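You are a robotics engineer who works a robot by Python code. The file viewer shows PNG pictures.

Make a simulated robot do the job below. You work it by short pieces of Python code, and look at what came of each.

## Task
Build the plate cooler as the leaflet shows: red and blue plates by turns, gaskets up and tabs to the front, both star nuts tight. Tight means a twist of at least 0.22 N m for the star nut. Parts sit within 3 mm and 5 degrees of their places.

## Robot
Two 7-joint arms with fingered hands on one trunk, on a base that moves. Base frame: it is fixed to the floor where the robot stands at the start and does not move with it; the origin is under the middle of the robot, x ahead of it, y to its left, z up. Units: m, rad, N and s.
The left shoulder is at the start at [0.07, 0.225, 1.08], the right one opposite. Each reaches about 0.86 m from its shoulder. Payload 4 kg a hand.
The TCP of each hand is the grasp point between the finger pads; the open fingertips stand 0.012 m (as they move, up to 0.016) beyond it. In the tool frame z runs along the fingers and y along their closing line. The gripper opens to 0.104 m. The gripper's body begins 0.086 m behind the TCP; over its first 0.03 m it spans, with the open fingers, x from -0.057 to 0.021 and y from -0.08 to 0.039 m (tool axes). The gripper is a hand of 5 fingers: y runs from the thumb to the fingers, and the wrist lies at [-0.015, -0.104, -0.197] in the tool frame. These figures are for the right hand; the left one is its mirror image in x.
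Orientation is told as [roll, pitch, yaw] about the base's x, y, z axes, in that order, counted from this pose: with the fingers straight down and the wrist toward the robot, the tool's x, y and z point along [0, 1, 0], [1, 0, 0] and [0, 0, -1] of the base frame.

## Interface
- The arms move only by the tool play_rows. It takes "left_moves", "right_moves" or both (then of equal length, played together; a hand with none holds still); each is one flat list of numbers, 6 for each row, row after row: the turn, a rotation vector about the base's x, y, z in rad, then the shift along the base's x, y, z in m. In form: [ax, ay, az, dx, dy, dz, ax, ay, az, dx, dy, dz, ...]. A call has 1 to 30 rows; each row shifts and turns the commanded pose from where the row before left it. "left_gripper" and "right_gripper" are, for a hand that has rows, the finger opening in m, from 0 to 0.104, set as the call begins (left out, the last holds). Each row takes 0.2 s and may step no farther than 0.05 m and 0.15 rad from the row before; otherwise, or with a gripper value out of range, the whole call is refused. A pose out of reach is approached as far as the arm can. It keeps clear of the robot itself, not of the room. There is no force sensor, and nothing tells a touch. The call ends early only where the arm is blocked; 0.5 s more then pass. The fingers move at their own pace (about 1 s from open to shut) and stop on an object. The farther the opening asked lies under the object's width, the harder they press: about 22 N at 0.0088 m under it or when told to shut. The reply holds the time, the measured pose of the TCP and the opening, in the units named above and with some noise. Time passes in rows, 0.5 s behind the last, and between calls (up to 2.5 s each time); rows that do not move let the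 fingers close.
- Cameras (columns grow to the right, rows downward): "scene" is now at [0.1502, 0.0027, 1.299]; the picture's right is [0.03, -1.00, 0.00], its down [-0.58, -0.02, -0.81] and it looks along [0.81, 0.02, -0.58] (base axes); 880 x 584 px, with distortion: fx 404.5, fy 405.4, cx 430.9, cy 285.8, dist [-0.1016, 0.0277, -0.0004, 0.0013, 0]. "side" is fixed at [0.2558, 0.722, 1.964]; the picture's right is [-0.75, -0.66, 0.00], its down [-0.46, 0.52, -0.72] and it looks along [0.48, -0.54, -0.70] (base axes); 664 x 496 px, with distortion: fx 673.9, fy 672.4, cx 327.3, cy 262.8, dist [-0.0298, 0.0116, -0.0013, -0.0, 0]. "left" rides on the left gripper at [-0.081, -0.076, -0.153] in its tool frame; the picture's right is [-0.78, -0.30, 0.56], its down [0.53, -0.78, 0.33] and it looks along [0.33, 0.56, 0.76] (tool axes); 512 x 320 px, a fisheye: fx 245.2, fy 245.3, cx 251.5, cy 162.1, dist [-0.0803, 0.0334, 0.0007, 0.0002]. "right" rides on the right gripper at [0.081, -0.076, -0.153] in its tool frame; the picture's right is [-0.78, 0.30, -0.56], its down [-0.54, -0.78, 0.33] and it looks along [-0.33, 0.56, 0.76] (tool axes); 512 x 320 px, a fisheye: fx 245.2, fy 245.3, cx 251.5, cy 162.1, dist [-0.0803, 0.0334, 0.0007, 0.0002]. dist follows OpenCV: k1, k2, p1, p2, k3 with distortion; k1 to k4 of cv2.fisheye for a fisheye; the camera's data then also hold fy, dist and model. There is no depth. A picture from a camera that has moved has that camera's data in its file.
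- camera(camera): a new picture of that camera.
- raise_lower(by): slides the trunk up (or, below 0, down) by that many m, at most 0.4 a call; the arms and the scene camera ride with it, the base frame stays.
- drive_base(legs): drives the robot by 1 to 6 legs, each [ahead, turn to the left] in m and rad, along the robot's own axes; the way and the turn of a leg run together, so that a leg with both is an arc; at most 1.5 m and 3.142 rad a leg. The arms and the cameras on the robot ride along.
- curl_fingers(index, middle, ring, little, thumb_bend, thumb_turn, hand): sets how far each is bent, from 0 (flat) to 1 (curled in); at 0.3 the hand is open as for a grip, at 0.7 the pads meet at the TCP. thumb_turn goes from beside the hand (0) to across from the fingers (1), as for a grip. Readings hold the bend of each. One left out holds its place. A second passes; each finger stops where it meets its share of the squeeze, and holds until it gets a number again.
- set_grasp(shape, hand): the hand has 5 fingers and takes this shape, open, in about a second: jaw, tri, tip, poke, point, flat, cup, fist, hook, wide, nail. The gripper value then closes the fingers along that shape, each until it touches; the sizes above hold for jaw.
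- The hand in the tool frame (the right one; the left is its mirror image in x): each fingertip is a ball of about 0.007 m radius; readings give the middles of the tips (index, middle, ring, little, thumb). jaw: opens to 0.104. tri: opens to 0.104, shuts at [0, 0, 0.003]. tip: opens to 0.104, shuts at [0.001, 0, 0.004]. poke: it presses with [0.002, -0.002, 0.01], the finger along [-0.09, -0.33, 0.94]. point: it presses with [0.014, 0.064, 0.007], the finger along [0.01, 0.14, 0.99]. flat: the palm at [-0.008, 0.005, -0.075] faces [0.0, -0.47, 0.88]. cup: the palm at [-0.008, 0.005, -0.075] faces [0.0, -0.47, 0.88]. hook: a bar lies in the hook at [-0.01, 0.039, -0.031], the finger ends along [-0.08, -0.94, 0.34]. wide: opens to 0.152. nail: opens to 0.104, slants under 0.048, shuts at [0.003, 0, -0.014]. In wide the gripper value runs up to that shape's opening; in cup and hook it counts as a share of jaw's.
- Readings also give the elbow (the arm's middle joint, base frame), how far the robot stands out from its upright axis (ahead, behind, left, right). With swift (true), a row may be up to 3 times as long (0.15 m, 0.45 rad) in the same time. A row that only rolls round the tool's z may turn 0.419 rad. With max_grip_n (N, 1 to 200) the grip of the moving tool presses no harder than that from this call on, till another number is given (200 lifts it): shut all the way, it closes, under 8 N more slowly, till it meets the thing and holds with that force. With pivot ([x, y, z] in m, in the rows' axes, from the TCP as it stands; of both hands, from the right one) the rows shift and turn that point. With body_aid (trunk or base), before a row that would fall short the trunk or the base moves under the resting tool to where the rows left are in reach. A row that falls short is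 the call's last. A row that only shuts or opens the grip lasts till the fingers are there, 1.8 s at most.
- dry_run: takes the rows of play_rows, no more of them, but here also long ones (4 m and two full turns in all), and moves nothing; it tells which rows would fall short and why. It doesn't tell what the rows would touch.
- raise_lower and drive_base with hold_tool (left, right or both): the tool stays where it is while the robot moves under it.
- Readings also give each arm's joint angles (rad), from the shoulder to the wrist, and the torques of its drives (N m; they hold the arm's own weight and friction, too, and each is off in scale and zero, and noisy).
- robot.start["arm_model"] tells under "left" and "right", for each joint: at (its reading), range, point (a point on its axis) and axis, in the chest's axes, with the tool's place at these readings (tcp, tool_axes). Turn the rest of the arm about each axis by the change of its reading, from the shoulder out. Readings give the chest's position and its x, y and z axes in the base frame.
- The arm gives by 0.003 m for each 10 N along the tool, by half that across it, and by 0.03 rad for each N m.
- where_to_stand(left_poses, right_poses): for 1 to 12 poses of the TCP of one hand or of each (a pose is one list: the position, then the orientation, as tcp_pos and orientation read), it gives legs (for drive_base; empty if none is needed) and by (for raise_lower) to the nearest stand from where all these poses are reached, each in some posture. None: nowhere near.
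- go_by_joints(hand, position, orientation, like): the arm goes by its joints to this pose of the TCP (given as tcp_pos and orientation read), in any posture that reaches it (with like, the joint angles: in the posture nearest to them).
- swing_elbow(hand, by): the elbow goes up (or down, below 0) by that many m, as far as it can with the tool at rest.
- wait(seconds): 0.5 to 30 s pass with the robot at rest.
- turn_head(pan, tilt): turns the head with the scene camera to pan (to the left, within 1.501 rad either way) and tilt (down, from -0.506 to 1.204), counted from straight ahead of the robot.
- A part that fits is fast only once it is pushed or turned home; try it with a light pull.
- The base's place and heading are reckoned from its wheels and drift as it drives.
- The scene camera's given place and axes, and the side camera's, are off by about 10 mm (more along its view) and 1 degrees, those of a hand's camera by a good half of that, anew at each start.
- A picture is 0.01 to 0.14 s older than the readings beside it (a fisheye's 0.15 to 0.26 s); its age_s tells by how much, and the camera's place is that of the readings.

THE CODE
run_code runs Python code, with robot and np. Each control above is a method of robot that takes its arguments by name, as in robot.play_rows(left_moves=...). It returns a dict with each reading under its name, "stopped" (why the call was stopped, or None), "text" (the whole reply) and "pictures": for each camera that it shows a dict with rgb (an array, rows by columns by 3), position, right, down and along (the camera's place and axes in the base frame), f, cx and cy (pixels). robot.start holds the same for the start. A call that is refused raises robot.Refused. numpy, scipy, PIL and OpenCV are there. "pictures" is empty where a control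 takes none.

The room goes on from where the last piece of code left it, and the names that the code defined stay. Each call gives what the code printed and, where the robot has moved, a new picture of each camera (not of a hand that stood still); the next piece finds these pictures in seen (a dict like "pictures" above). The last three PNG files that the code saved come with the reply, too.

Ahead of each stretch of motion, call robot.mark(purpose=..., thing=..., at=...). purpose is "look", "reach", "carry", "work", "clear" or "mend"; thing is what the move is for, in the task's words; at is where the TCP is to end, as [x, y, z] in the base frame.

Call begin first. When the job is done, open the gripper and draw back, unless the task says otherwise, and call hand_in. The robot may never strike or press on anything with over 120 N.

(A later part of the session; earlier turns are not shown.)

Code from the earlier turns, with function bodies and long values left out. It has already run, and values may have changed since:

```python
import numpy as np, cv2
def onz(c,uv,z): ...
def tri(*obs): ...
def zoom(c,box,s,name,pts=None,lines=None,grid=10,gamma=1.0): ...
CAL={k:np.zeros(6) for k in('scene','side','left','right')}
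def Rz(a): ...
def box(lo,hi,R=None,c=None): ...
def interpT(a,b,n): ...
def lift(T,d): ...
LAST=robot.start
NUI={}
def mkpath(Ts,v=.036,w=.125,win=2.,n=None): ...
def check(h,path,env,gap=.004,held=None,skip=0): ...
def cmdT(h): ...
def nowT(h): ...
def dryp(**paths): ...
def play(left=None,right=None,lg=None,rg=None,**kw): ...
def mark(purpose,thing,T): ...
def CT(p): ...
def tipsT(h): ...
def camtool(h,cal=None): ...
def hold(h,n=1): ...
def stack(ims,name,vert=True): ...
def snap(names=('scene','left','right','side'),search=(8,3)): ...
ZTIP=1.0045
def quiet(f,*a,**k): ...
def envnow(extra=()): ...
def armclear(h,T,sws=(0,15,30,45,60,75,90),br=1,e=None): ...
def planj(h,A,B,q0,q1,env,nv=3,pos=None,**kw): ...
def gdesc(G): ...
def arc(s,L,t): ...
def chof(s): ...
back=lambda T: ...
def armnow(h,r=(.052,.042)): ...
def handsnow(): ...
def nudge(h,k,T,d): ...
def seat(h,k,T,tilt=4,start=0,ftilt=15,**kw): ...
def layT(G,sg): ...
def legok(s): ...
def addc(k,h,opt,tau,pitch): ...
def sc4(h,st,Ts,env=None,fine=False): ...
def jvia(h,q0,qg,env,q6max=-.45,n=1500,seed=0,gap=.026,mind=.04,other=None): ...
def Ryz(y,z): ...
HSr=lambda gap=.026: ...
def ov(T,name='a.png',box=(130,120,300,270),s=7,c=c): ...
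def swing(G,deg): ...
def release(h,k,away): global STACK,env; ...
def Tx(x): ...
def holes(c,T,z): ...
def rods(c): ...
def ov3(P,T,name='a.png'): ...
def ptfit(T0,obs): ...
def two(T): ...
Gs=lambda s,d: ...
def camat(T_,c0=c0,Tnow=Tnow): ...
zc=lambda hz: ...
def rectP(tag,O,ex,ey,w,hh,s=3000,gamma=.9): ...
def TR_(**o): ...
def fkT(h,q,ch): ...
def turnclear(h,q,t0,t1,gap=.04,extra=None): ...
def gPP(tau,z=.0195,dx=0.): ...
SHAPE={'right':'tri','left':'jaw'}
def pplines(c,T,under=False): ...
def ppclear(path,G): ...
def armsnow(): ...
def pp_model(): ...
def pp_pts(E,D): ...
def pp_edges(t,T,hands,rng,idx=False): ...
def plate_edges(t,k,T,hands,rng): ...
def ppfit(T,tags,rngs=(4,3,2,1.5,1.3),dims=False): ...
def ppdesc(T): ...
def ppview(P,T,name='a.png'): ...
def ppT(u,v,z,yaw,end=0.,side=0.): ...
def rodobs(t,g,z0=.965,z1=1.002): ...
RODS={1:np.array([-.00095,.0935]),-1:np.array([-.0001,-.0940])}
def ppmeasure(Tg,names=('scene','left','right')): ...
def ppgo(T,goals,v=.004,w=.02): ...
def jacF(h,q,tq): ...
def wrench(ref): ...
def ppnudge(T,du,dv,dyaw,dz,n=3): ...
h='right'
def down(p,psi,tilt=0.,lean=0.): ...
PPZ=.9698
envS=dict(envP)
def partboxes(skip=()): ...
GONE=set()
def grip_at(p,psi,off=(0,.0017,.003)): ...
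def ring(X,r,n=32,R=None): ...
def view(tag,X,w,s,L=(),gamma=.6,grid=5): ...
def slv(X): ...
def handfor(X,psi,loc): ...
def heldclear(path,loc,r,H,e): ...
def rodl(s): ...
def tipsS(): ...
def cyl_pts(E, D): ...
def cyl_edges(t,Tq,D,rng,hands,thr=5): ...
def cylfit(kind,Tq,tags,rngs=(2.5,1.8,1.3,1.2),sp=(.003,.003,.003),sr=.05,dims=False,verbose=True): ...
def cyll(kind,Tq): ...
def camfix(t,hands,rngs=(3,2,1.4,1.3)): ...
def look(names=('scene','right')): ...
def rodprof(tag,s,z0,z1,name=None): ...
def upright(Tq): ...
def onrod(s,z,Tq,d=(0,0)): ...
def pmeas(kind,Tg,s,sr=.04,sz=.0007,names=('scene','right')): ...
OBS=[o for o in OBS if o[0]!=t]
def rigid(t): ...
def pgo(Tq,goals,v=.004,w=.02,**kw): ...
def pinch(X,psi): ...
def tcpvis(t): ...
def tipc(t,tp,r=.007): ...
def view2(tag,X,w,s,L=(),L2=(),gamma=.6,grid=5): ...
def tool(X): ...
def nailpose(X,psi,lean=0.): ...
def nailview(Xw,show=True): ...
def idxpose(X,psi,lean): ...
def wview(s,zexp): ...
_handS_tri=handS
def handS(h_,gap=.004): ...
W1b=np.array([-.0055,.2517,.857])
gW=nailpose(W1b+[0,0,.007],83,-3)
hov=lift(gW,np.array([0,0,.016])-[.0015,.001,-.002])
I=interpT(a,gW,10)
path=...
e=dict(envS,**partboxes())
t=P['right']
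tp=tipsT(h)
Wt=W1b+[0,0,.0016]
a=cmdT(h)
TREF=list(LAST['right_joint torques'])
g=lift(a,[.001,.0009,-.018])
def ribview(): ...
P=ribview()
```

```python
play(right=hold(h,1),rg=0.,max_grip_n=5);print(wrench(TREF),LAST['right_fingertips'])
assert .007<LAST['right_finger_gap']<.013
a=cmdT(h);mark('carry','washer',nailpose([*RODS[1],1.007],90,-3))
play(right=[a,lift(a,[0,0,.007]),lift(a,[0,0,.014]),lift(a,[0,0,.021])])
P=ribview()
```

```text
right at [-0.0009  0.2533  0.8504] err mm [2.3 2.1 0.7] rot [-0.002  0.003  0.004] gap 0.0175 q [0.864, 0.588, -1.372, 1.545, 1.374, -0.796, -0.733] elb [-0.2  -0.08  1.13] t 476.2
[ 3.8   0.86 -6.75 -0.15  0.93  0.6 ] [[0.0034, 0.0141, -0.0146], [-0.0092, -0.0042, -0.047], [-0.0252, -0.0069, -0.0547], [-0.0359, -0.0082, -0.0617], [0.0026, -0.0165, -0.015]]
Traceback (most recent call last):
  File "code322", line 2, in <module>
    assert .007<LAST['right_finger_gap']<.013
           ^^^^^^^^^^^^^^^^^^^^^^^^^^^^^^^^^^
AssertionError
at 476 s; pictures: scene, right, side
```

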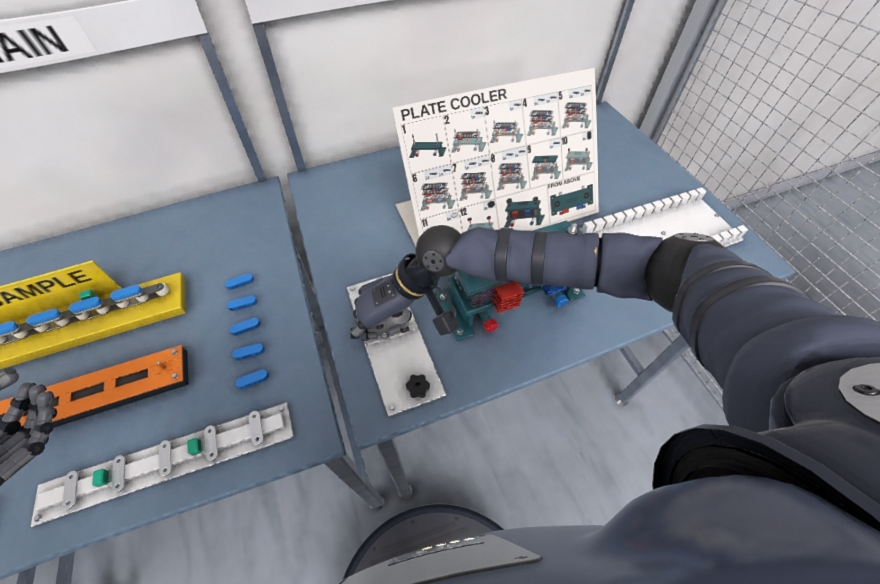

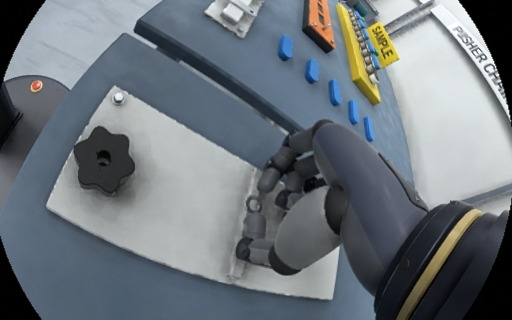

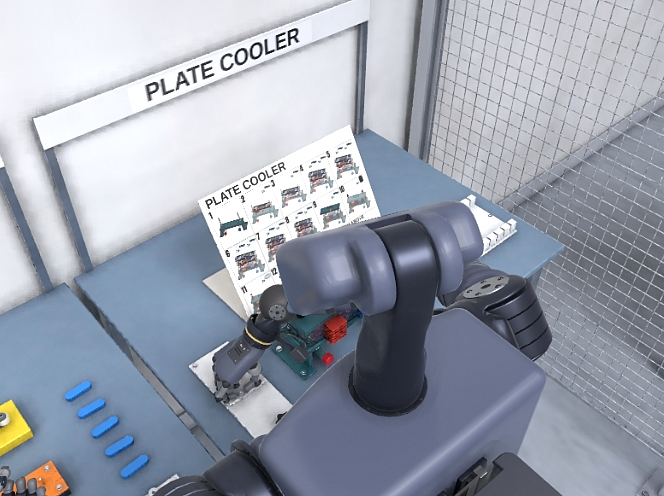

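```python
play(right=hold(h,4));print(wrench(TREF),LAST['right_fingertips'])
P=ribview()
```

```text
right at [-0.0005  0.253   0.8505] err mm [2.6 1.7 0.8] rot [ 0.001  0.    -0.001] gap 0.0093 q [0.864, 0.588, -1.372, 1.545, 1.374, -0.796, -0.733] elb [-0.2  -0.08  1.13] t 477.5
[ 2.32 -0.12 -5.68 -0.05  0.7   0.61] [[0.004, 0.0104, -0.0144], [-0.0089, -0.004, -0.0541], [-0.025, -0.0061, -0.0616], [-0.0361, -0.0072, -0.0687], [0.0038, -0.0137, -0.0152]]
[[-0.004   0.2639  0.8647]
 [-0.0068  0.2399  0.8655]] [0.004, 0.0104, -0.0144] [0.0038, -0.0137, -0.0152]
at 477 s; pictures: scene, right, side, a.png, b.png
```

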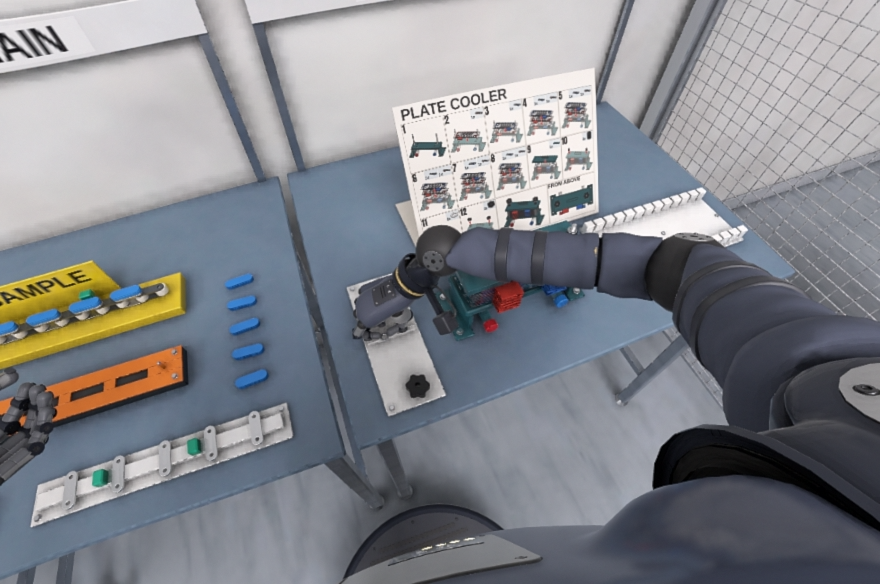

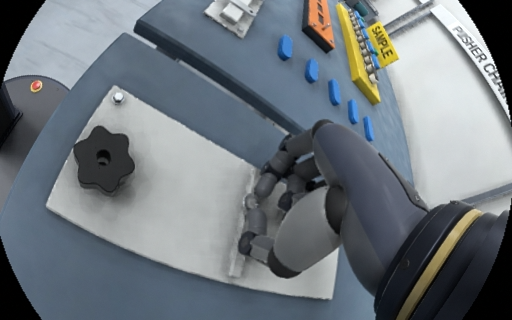

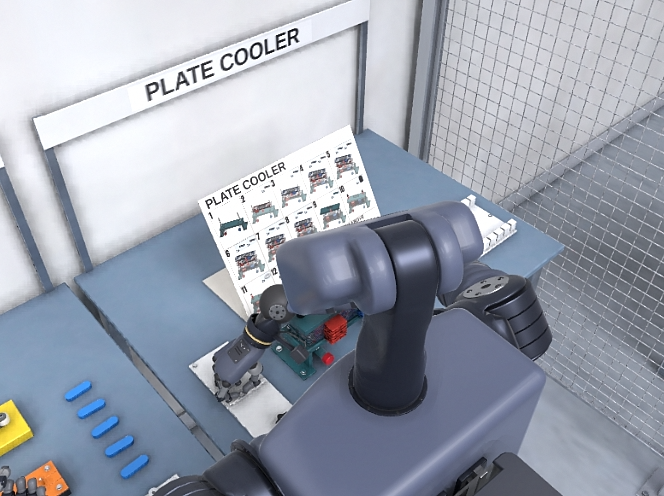

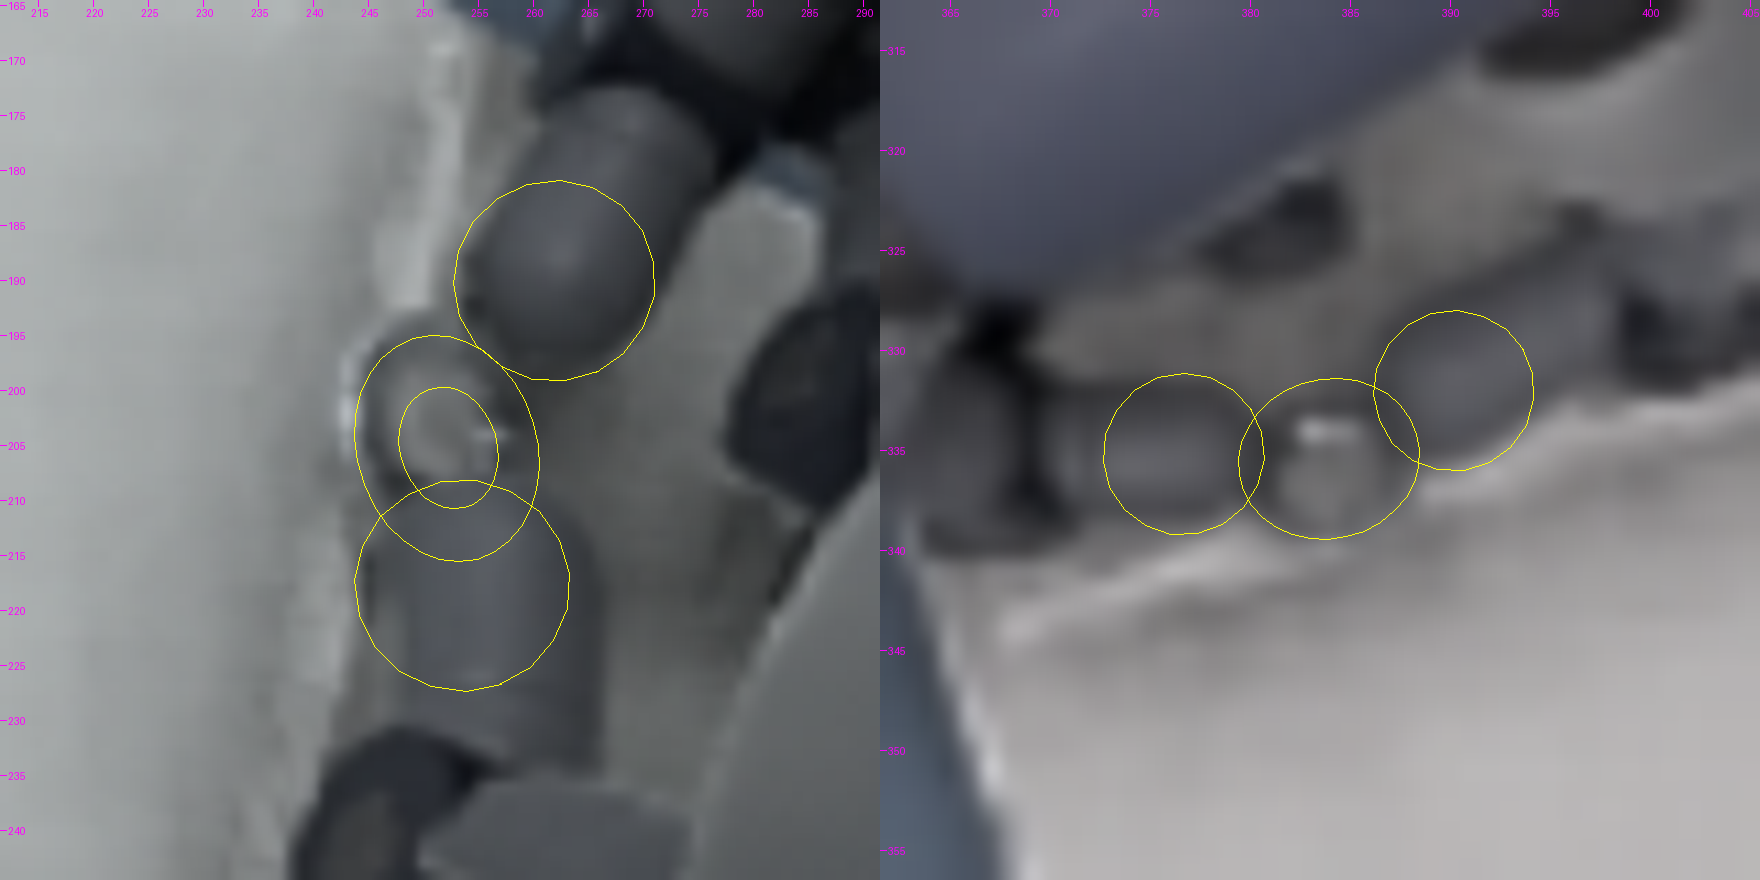

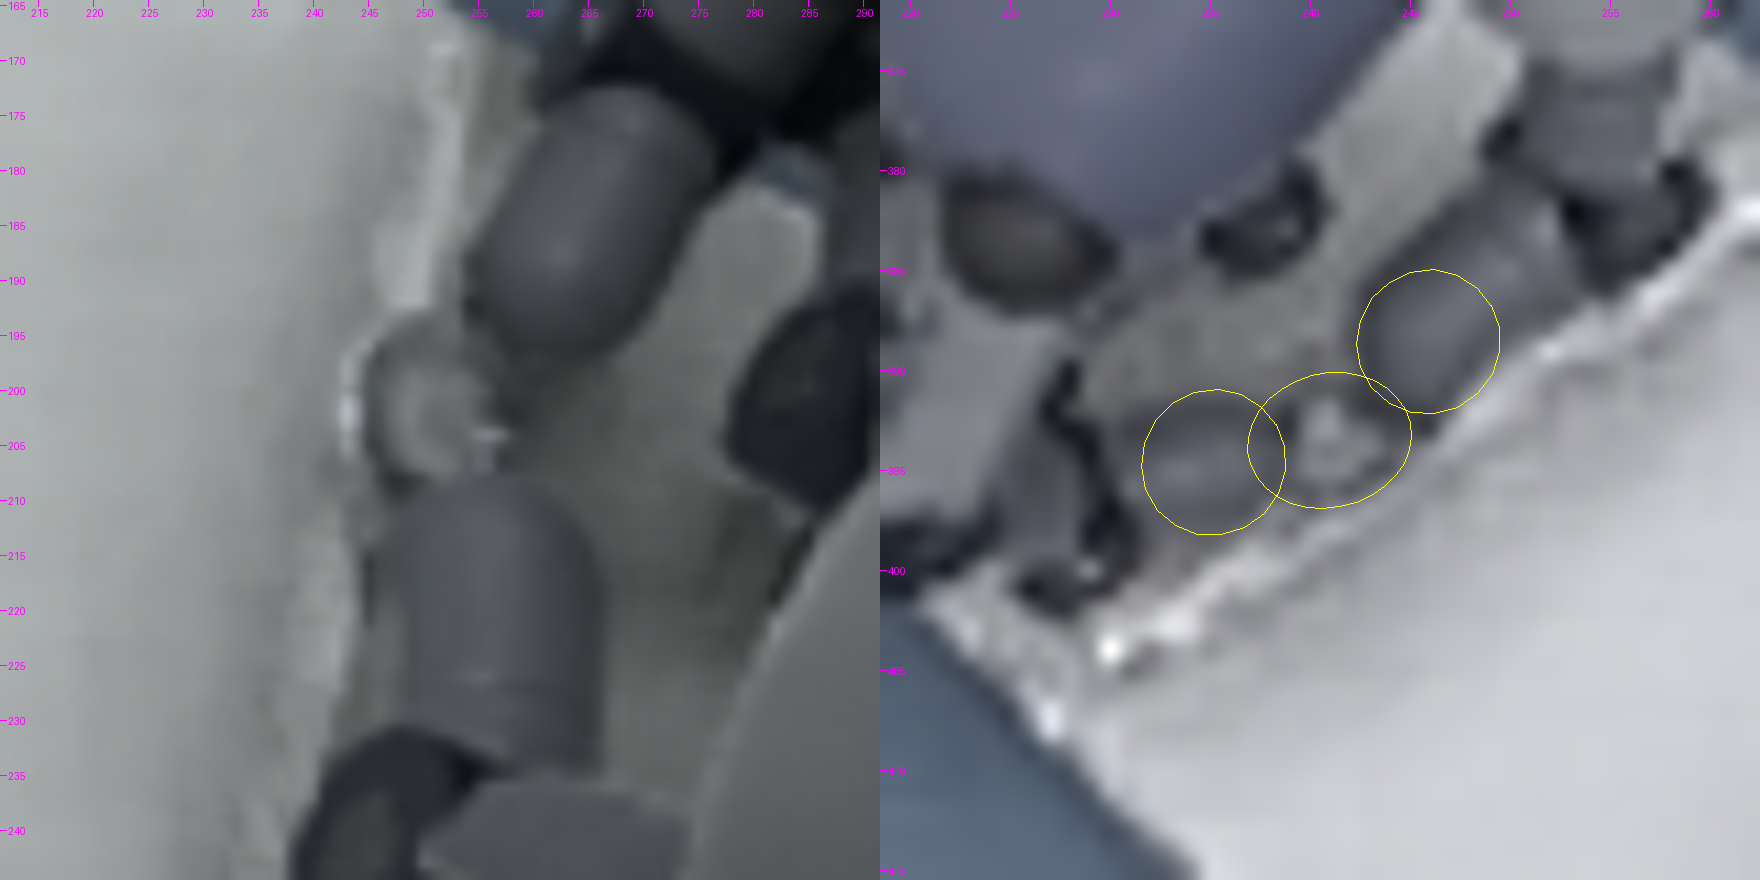

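```python
PW0=P
a=cmdT(h);mark('carry','washer',nailpose([*RODS[1],1.007],90,-3))
play(right=[a,lift(a,[0,0,.006]),lift(a,[0,0,.012])])
P=quiet(snap,('scene','right'));print(LAST['right_fingertips'])
Z=lambda t:zoom(CT(t),(236,185,272,221),16,None,gamma=.8,grid=5)
stack([Z('R175'),Z(PW0['right']),Z(P['right'])],'a.png',False)
```

```text
right at [-0.0012  0.2512  0.8604] err mm [ 2.  -0.1 -1.3] rot [-0.004  0.002  0.002] gap 0.0087 q [0.876, 0.6, -1.368, 1.574, 1.365, -0.813, -0.707] elb [-0.2  -0.09  1.13] t 478.4
[[0.0036, 0.0113, -0.0131], [-0.0092, -0.0029, -0.0562], [-0.0255, -0.0059, -0.0636], [-0.0358, -0.006, -0.069], [0.0013, -0.0139, -0.0153]]
at 478 s; pictures: scene, right, side, a.png
```

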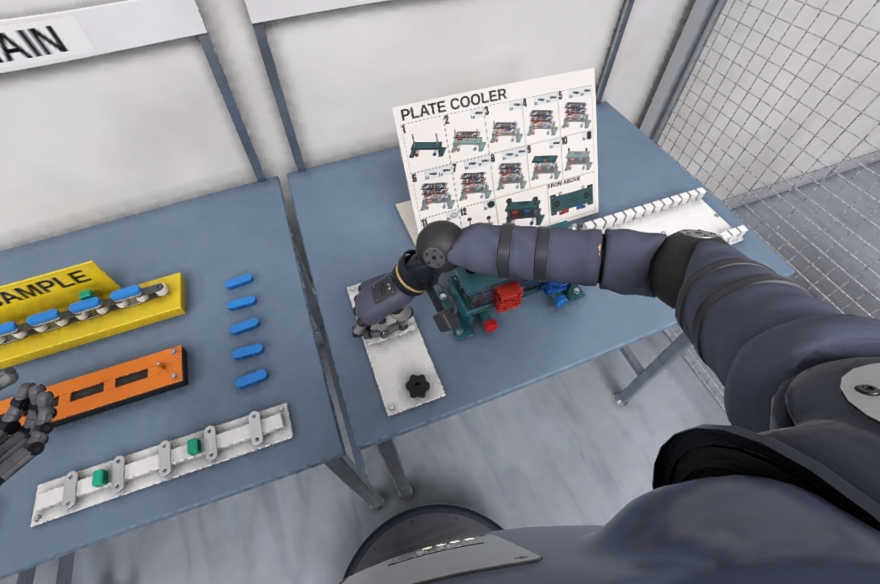

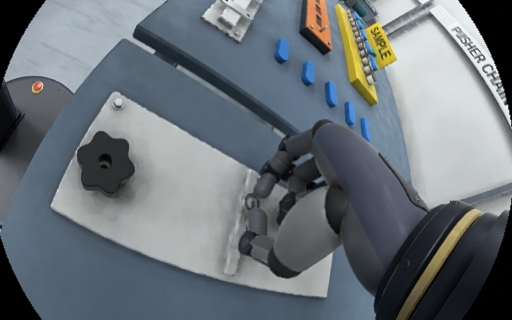

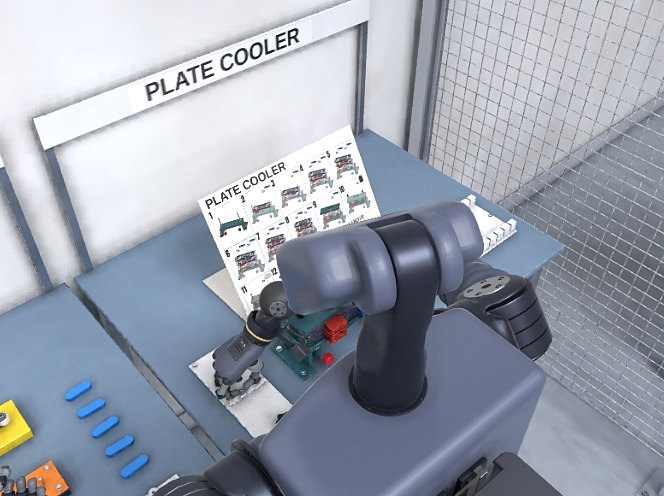

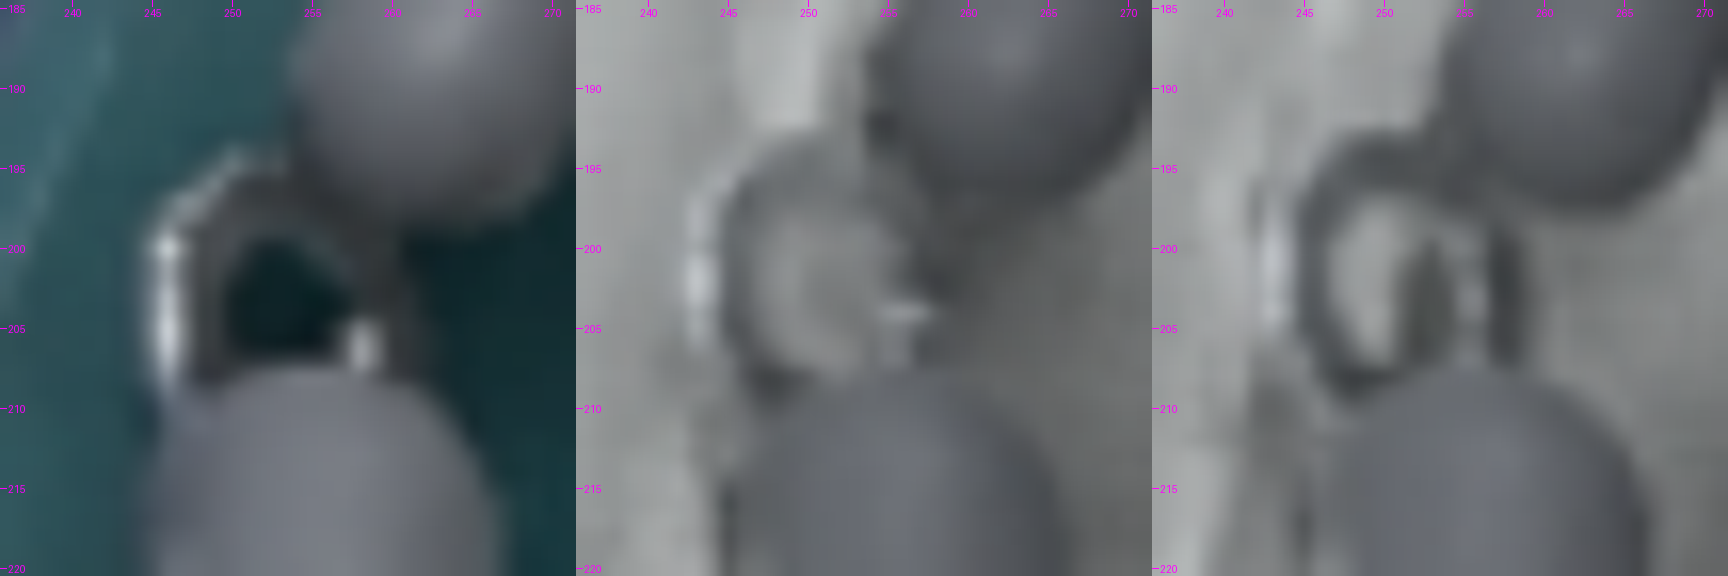

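```python
PW1=P;a=cmdT(h)
play(right=mkpath([a,lift(a,[0,0,.02])],v=.006,win=1))
P=quiet(snap,('scene','right'));print(LAST['right_fingertips'])
stack([Z(PW0['right']),Z(PW1['right']),Z(P['right'])],'a.png',False)
```

```text
right at [-0.0024  0.2523  0.8809] err mm [ 0.8  1.1 -0.8] rot [-0.003  0.002  0.002] gap 0.0087 q [0.901, 0.616, -1.356, 1.623, 1.361, -0.845, -0.667] elb [-0.2  -0.09  1.14] t 479.8
[[0.0036, 0.0113, -0.0131], [-0.0092, -0.0029, -0.0562], [-0.0255, -0.0059, -0.0636], [-0.0358, -0.006, -0.069], [0.0013, -0.0139, -0.0153]]
at 480 s; pictures: scene, right, side, a.png
```

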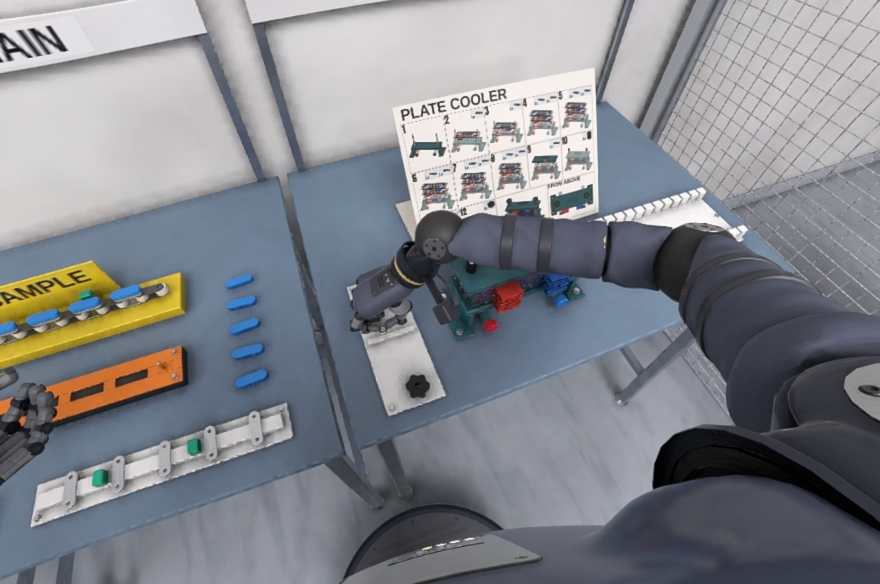

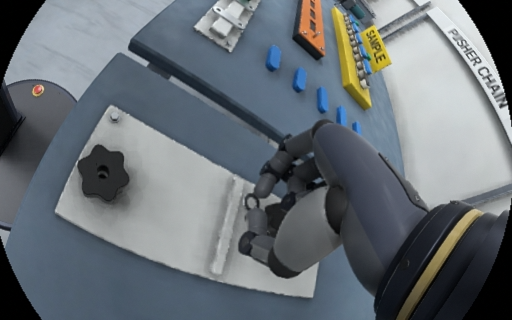

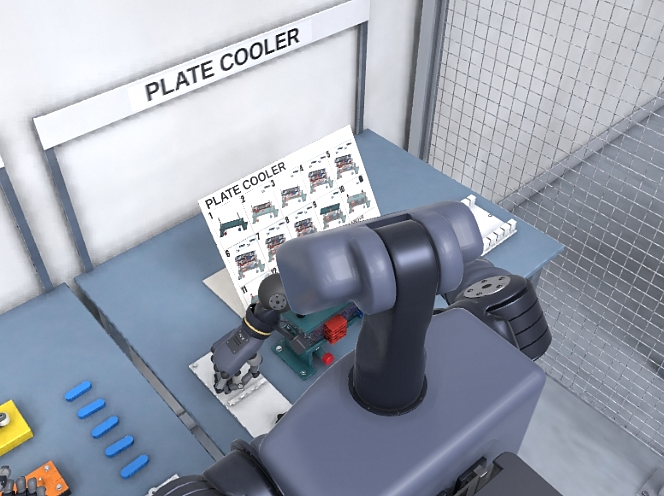

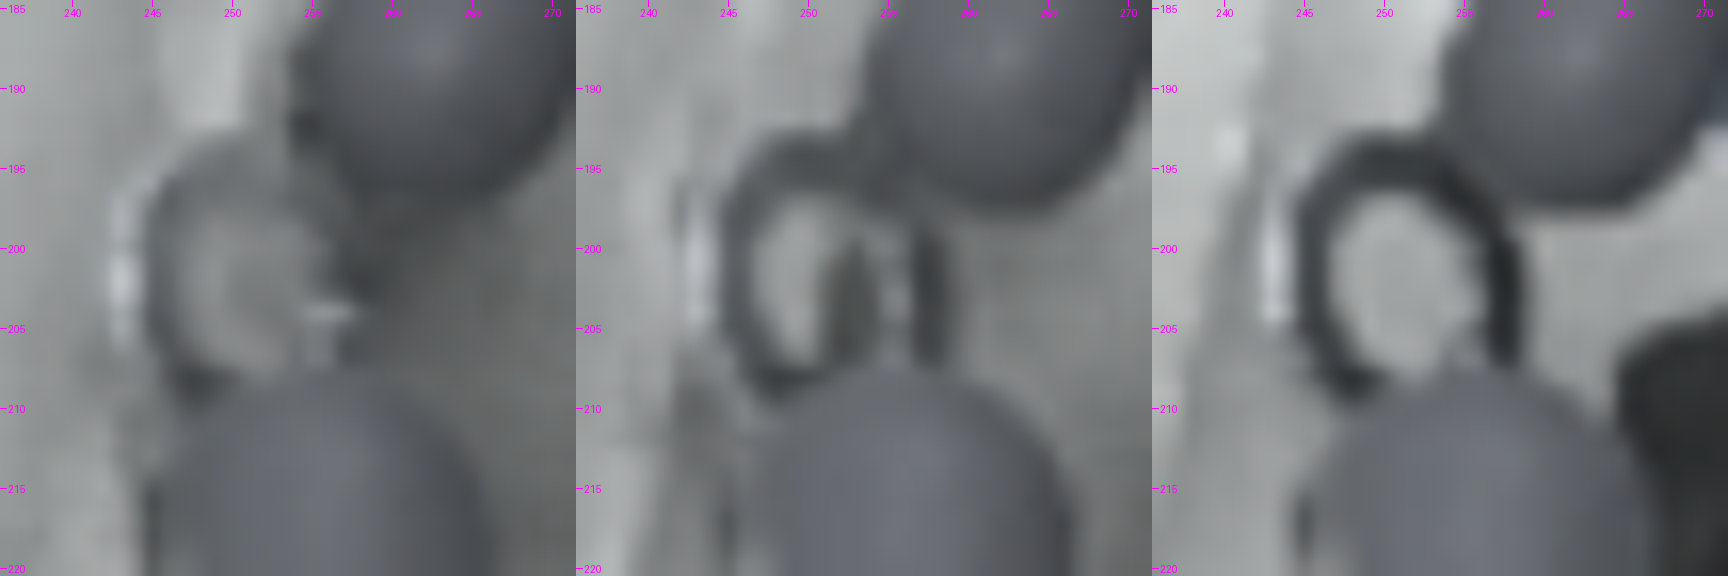

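```python
GONE.add('w1')
ct=camtool(h,CAL[h]);Xt=onz(ct,(251.5,202.2),-.0093);a=cmdT(h);WL=(Xt+a[1].T@[0,0,-.0016],a[1].T);print(WL[0],onz(ct,(253.8,203.8),-.0093))
R1=Rz(np.radians(7))@a[1]
E_=np.array([.001,.0005,-.002]);tgt=np.array([*RODS[1],ZTIP+.0045]);hv=(tgt-R1@WL[0]-E_,R1)
path=mkpath([a,(np.array([a[0][0],a[0][1]-.015,.985]),a[1]),(np.array([hv[0][0],.185,hv[0][2]+.012]),R1),lift(hv,[0,.008,.008]),hv],v=[.028,.028,.024,.005],win=1.5)
print(len(path),dryp(right=path),check(h,path[:-3],dict(envS,**partboxes()),.01))
mark('carry','washer',lift(hv,[0,0,-.01]))
play(right=path)
Tq,P=wview(1,ZTIP+.0045)
```

```text
[ 0.0065 -0.0006 -0.0077] [ 0.0041 -0.0007 -0.0093]
15 every row is in reach ((np.float64(0.0125), 'rodL', 11), (9, None, 0))
right at [0.006  0.0942 1.0017] err mm [ 1.1  0.6 -1.9] rot [ 0.003  0.    -0.005] gap 0.0087 q [1.031, 0.979, -1.171, 1.702, 1.805, -1.154, -1.075] elb [-0.25 -0.18  1.21] t 482.8
('S185', (50, 161, np.float64(0.09)), array([ 0.0005,  0.0006,  0.0006, -0.0004, -0.0001,  0.0006]))
('R185', (8, 79, np.float64(0.11)), array([ 0.0025, -0.0008,  0.0011, -0.0012, -0.0003, -0.0005]))
by hand at expected z [0.5  1.95] vis-cmd [ 1.9  2.8 -2.6] [0.003, 0.0103, -0.0143] [0.0031, -0.0131, -0.0138]
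fit [  -0.12   94.94 1008.59] tilt [ 0.1 -0.3] [('S185', 31, np.float64(0.49)), ('R185', 47, np.float64(0.33))] 
off the rod mm [0.83 1.44] over tip 4.1
at 483 s; pictures: scene, right, side, a.png, b.png
```

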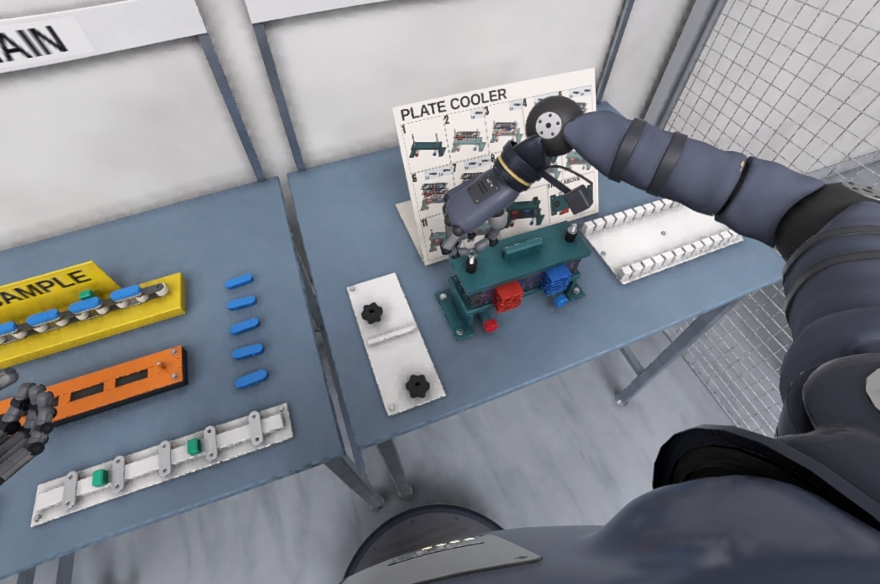

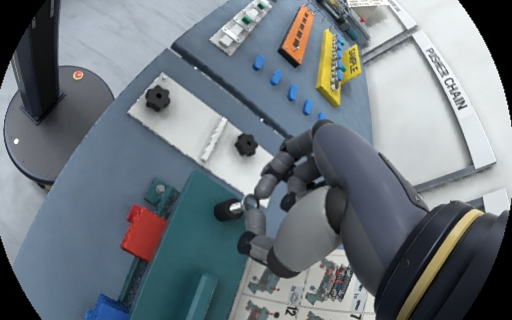

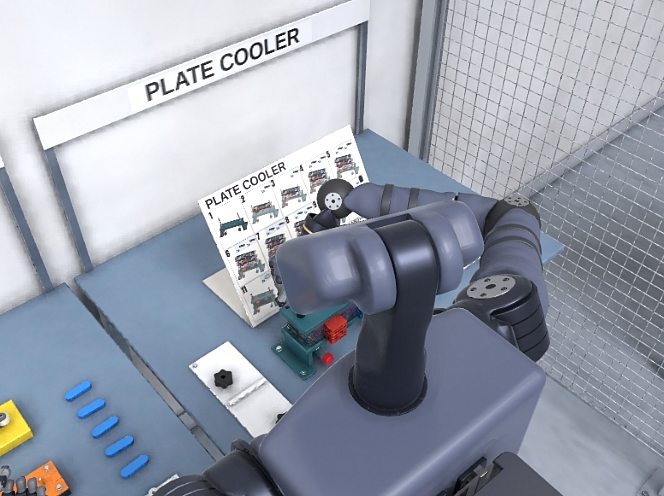

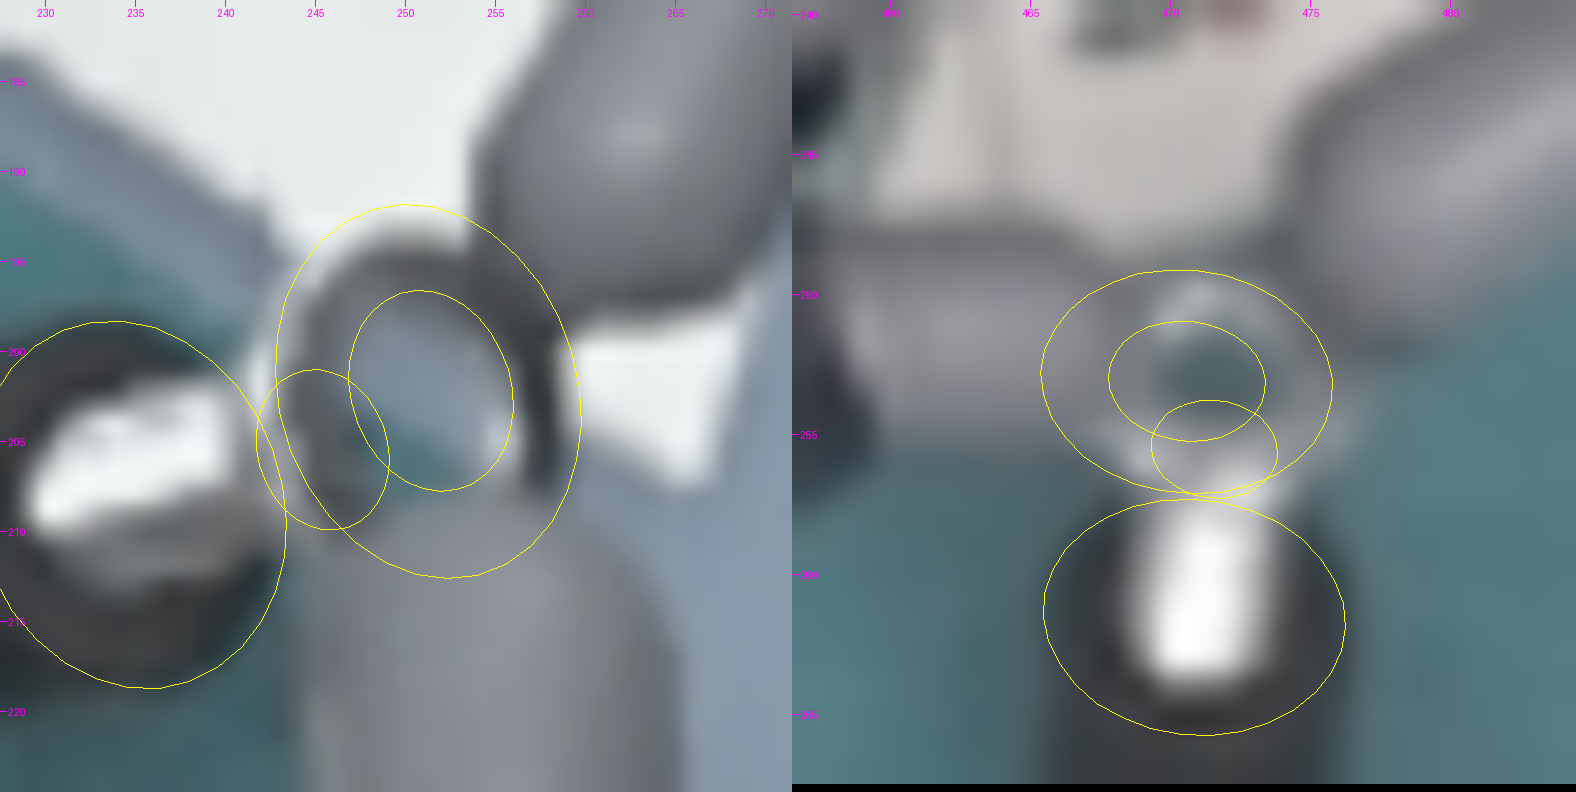

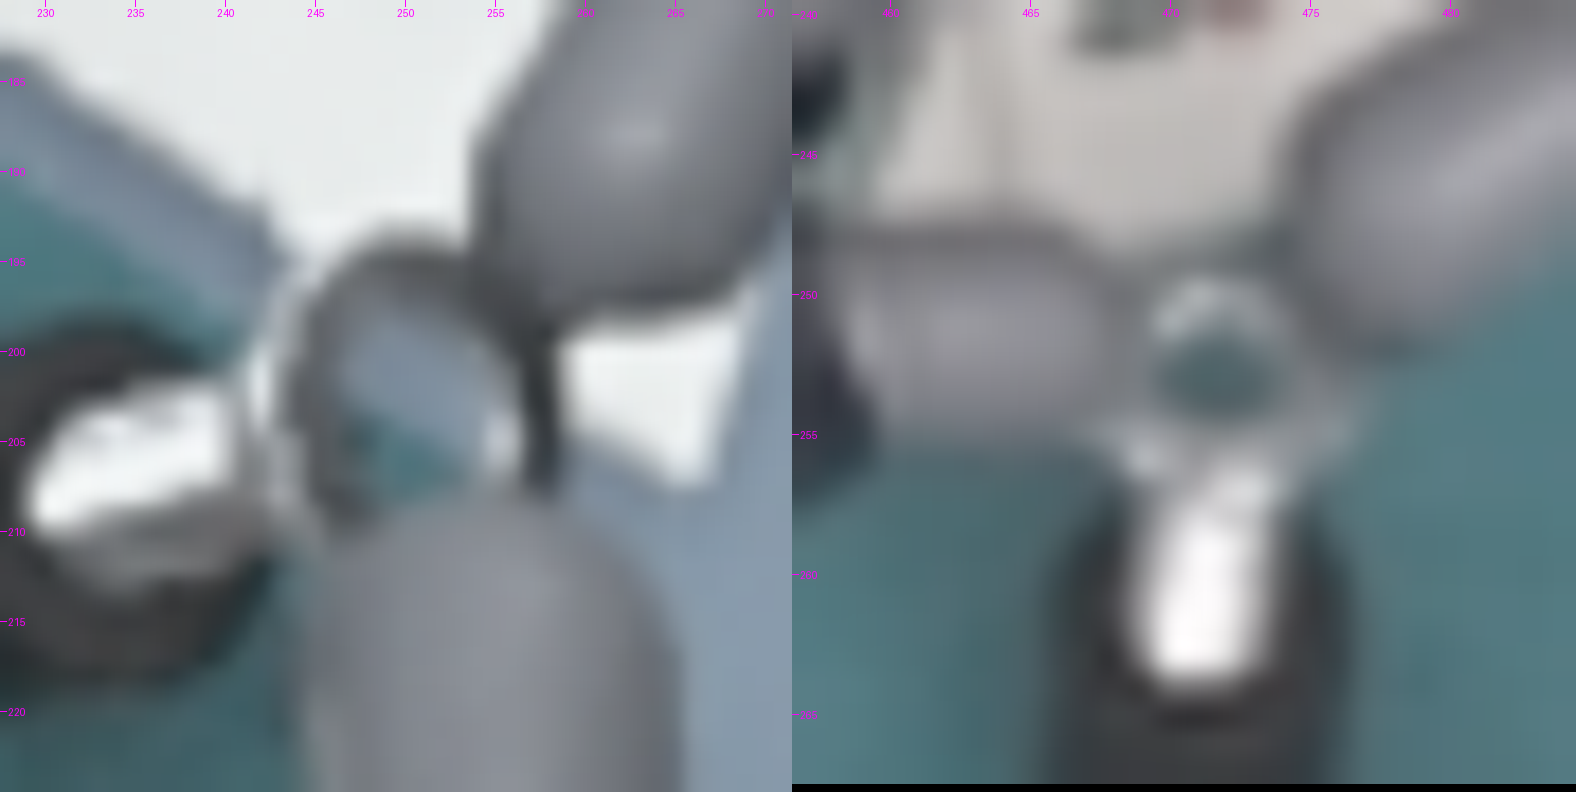

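```python
X,res=tri((CT(P['right']),(251.0,203.2)),(CT(P['scene']),(471.7,252.4)));print(X,res,((X[:2]-RODS[1])*1e3).round(2),(X[2]-.0016-ZTIP)*1e3)
stack([rodprof(t,1,.975,1.025) for t in(P['right'],P['scene'])],'b.png',False)
```

```text
[-0.0011  0.0939  1.0119] [0.4, 0.2] [-0.12  0.37] 5.829033790112348
at 483 s; pictures: b.png
```

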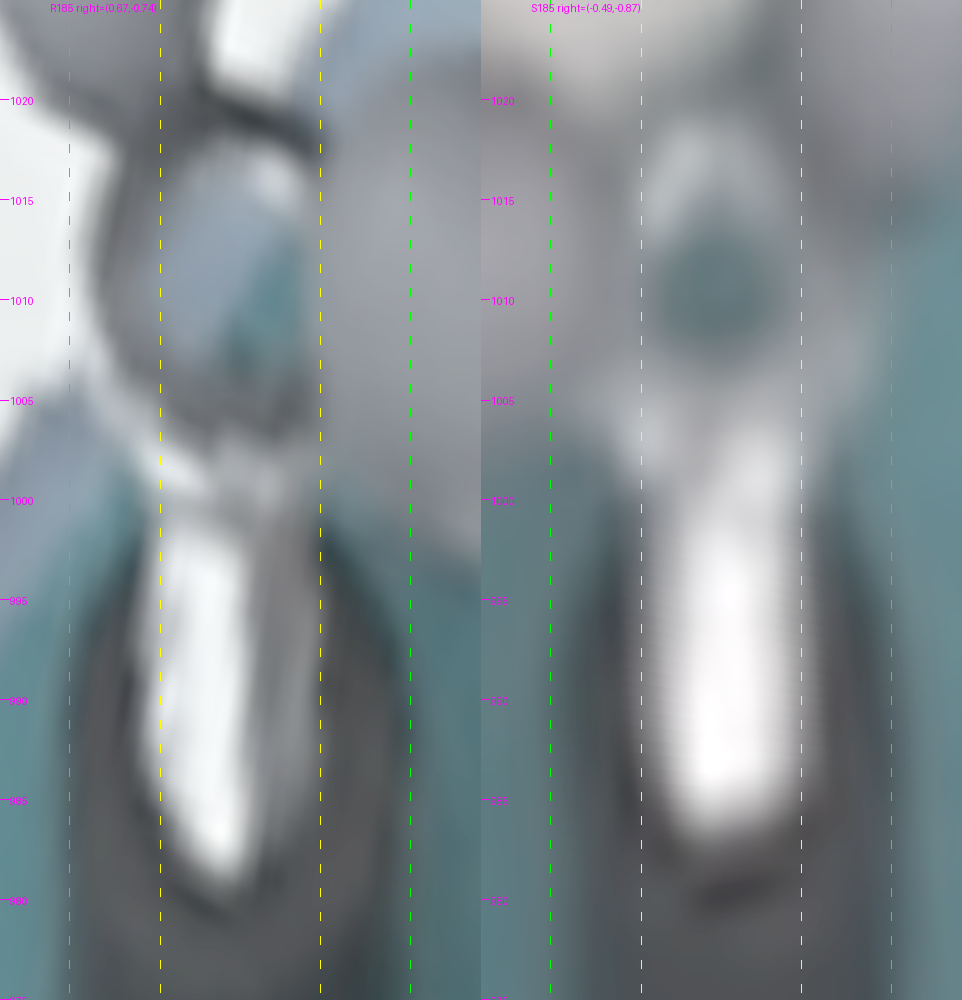

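```python
Xt=onz(ct,(251.0,203.2),-.0093);WL=(Xt+WL[1]@[0,0,-.0016],WL[1])
a=cmdT(h)
play(right=mkpath([a,lift(a,[-.0004,-.0002,-.0045])],v=.0025,win=1))
Tq,P=wview(1,ZTIP+.001)
stack([rodprof(t,1,.98,1.02) for t in(P['right'],P['scene'])],'a.png',False)
```

```text
right at [0.0062 0.0947 0.9978] err mm [ 1.7  1.4 -1.3] rot [ 0.001  0.    -0.005] gap 0.0087 q [1.023, 0.977, -1.173, 1.698, 1.799, -1.147, -1.08] elb [-0.25 -0.18  1.21] t 483.7
('S186', (52, 158, np.float64(0.11)), array([ 0.0003,  0.0006,  0.0005, -0.0003, -0.0001,  0.0005]))
('R186', (8, 84, np.float64(0.13)), array([-0.0005, -0.0007,  0.0018, -0.0016,  0.0003, -0.0007]))
by hand at expected z [-0.41 -0.32] vis-cmd [ 1.5  1.7 -1.7] [0.003, 0.0103, -0.0143] [0.0031, -0.0131, -0.0138]
fit [  -0.9    93.97 1004.48] tilt [ 0.1 -0.1] [('S186', 31, np.float64(0.4)), ('R186', 45, np.float64(0.36))] 
off the rod mm [0.05 0.47] over tip -0.0
at 484 s; pictures: scene, right, side, b.png, a.png
```

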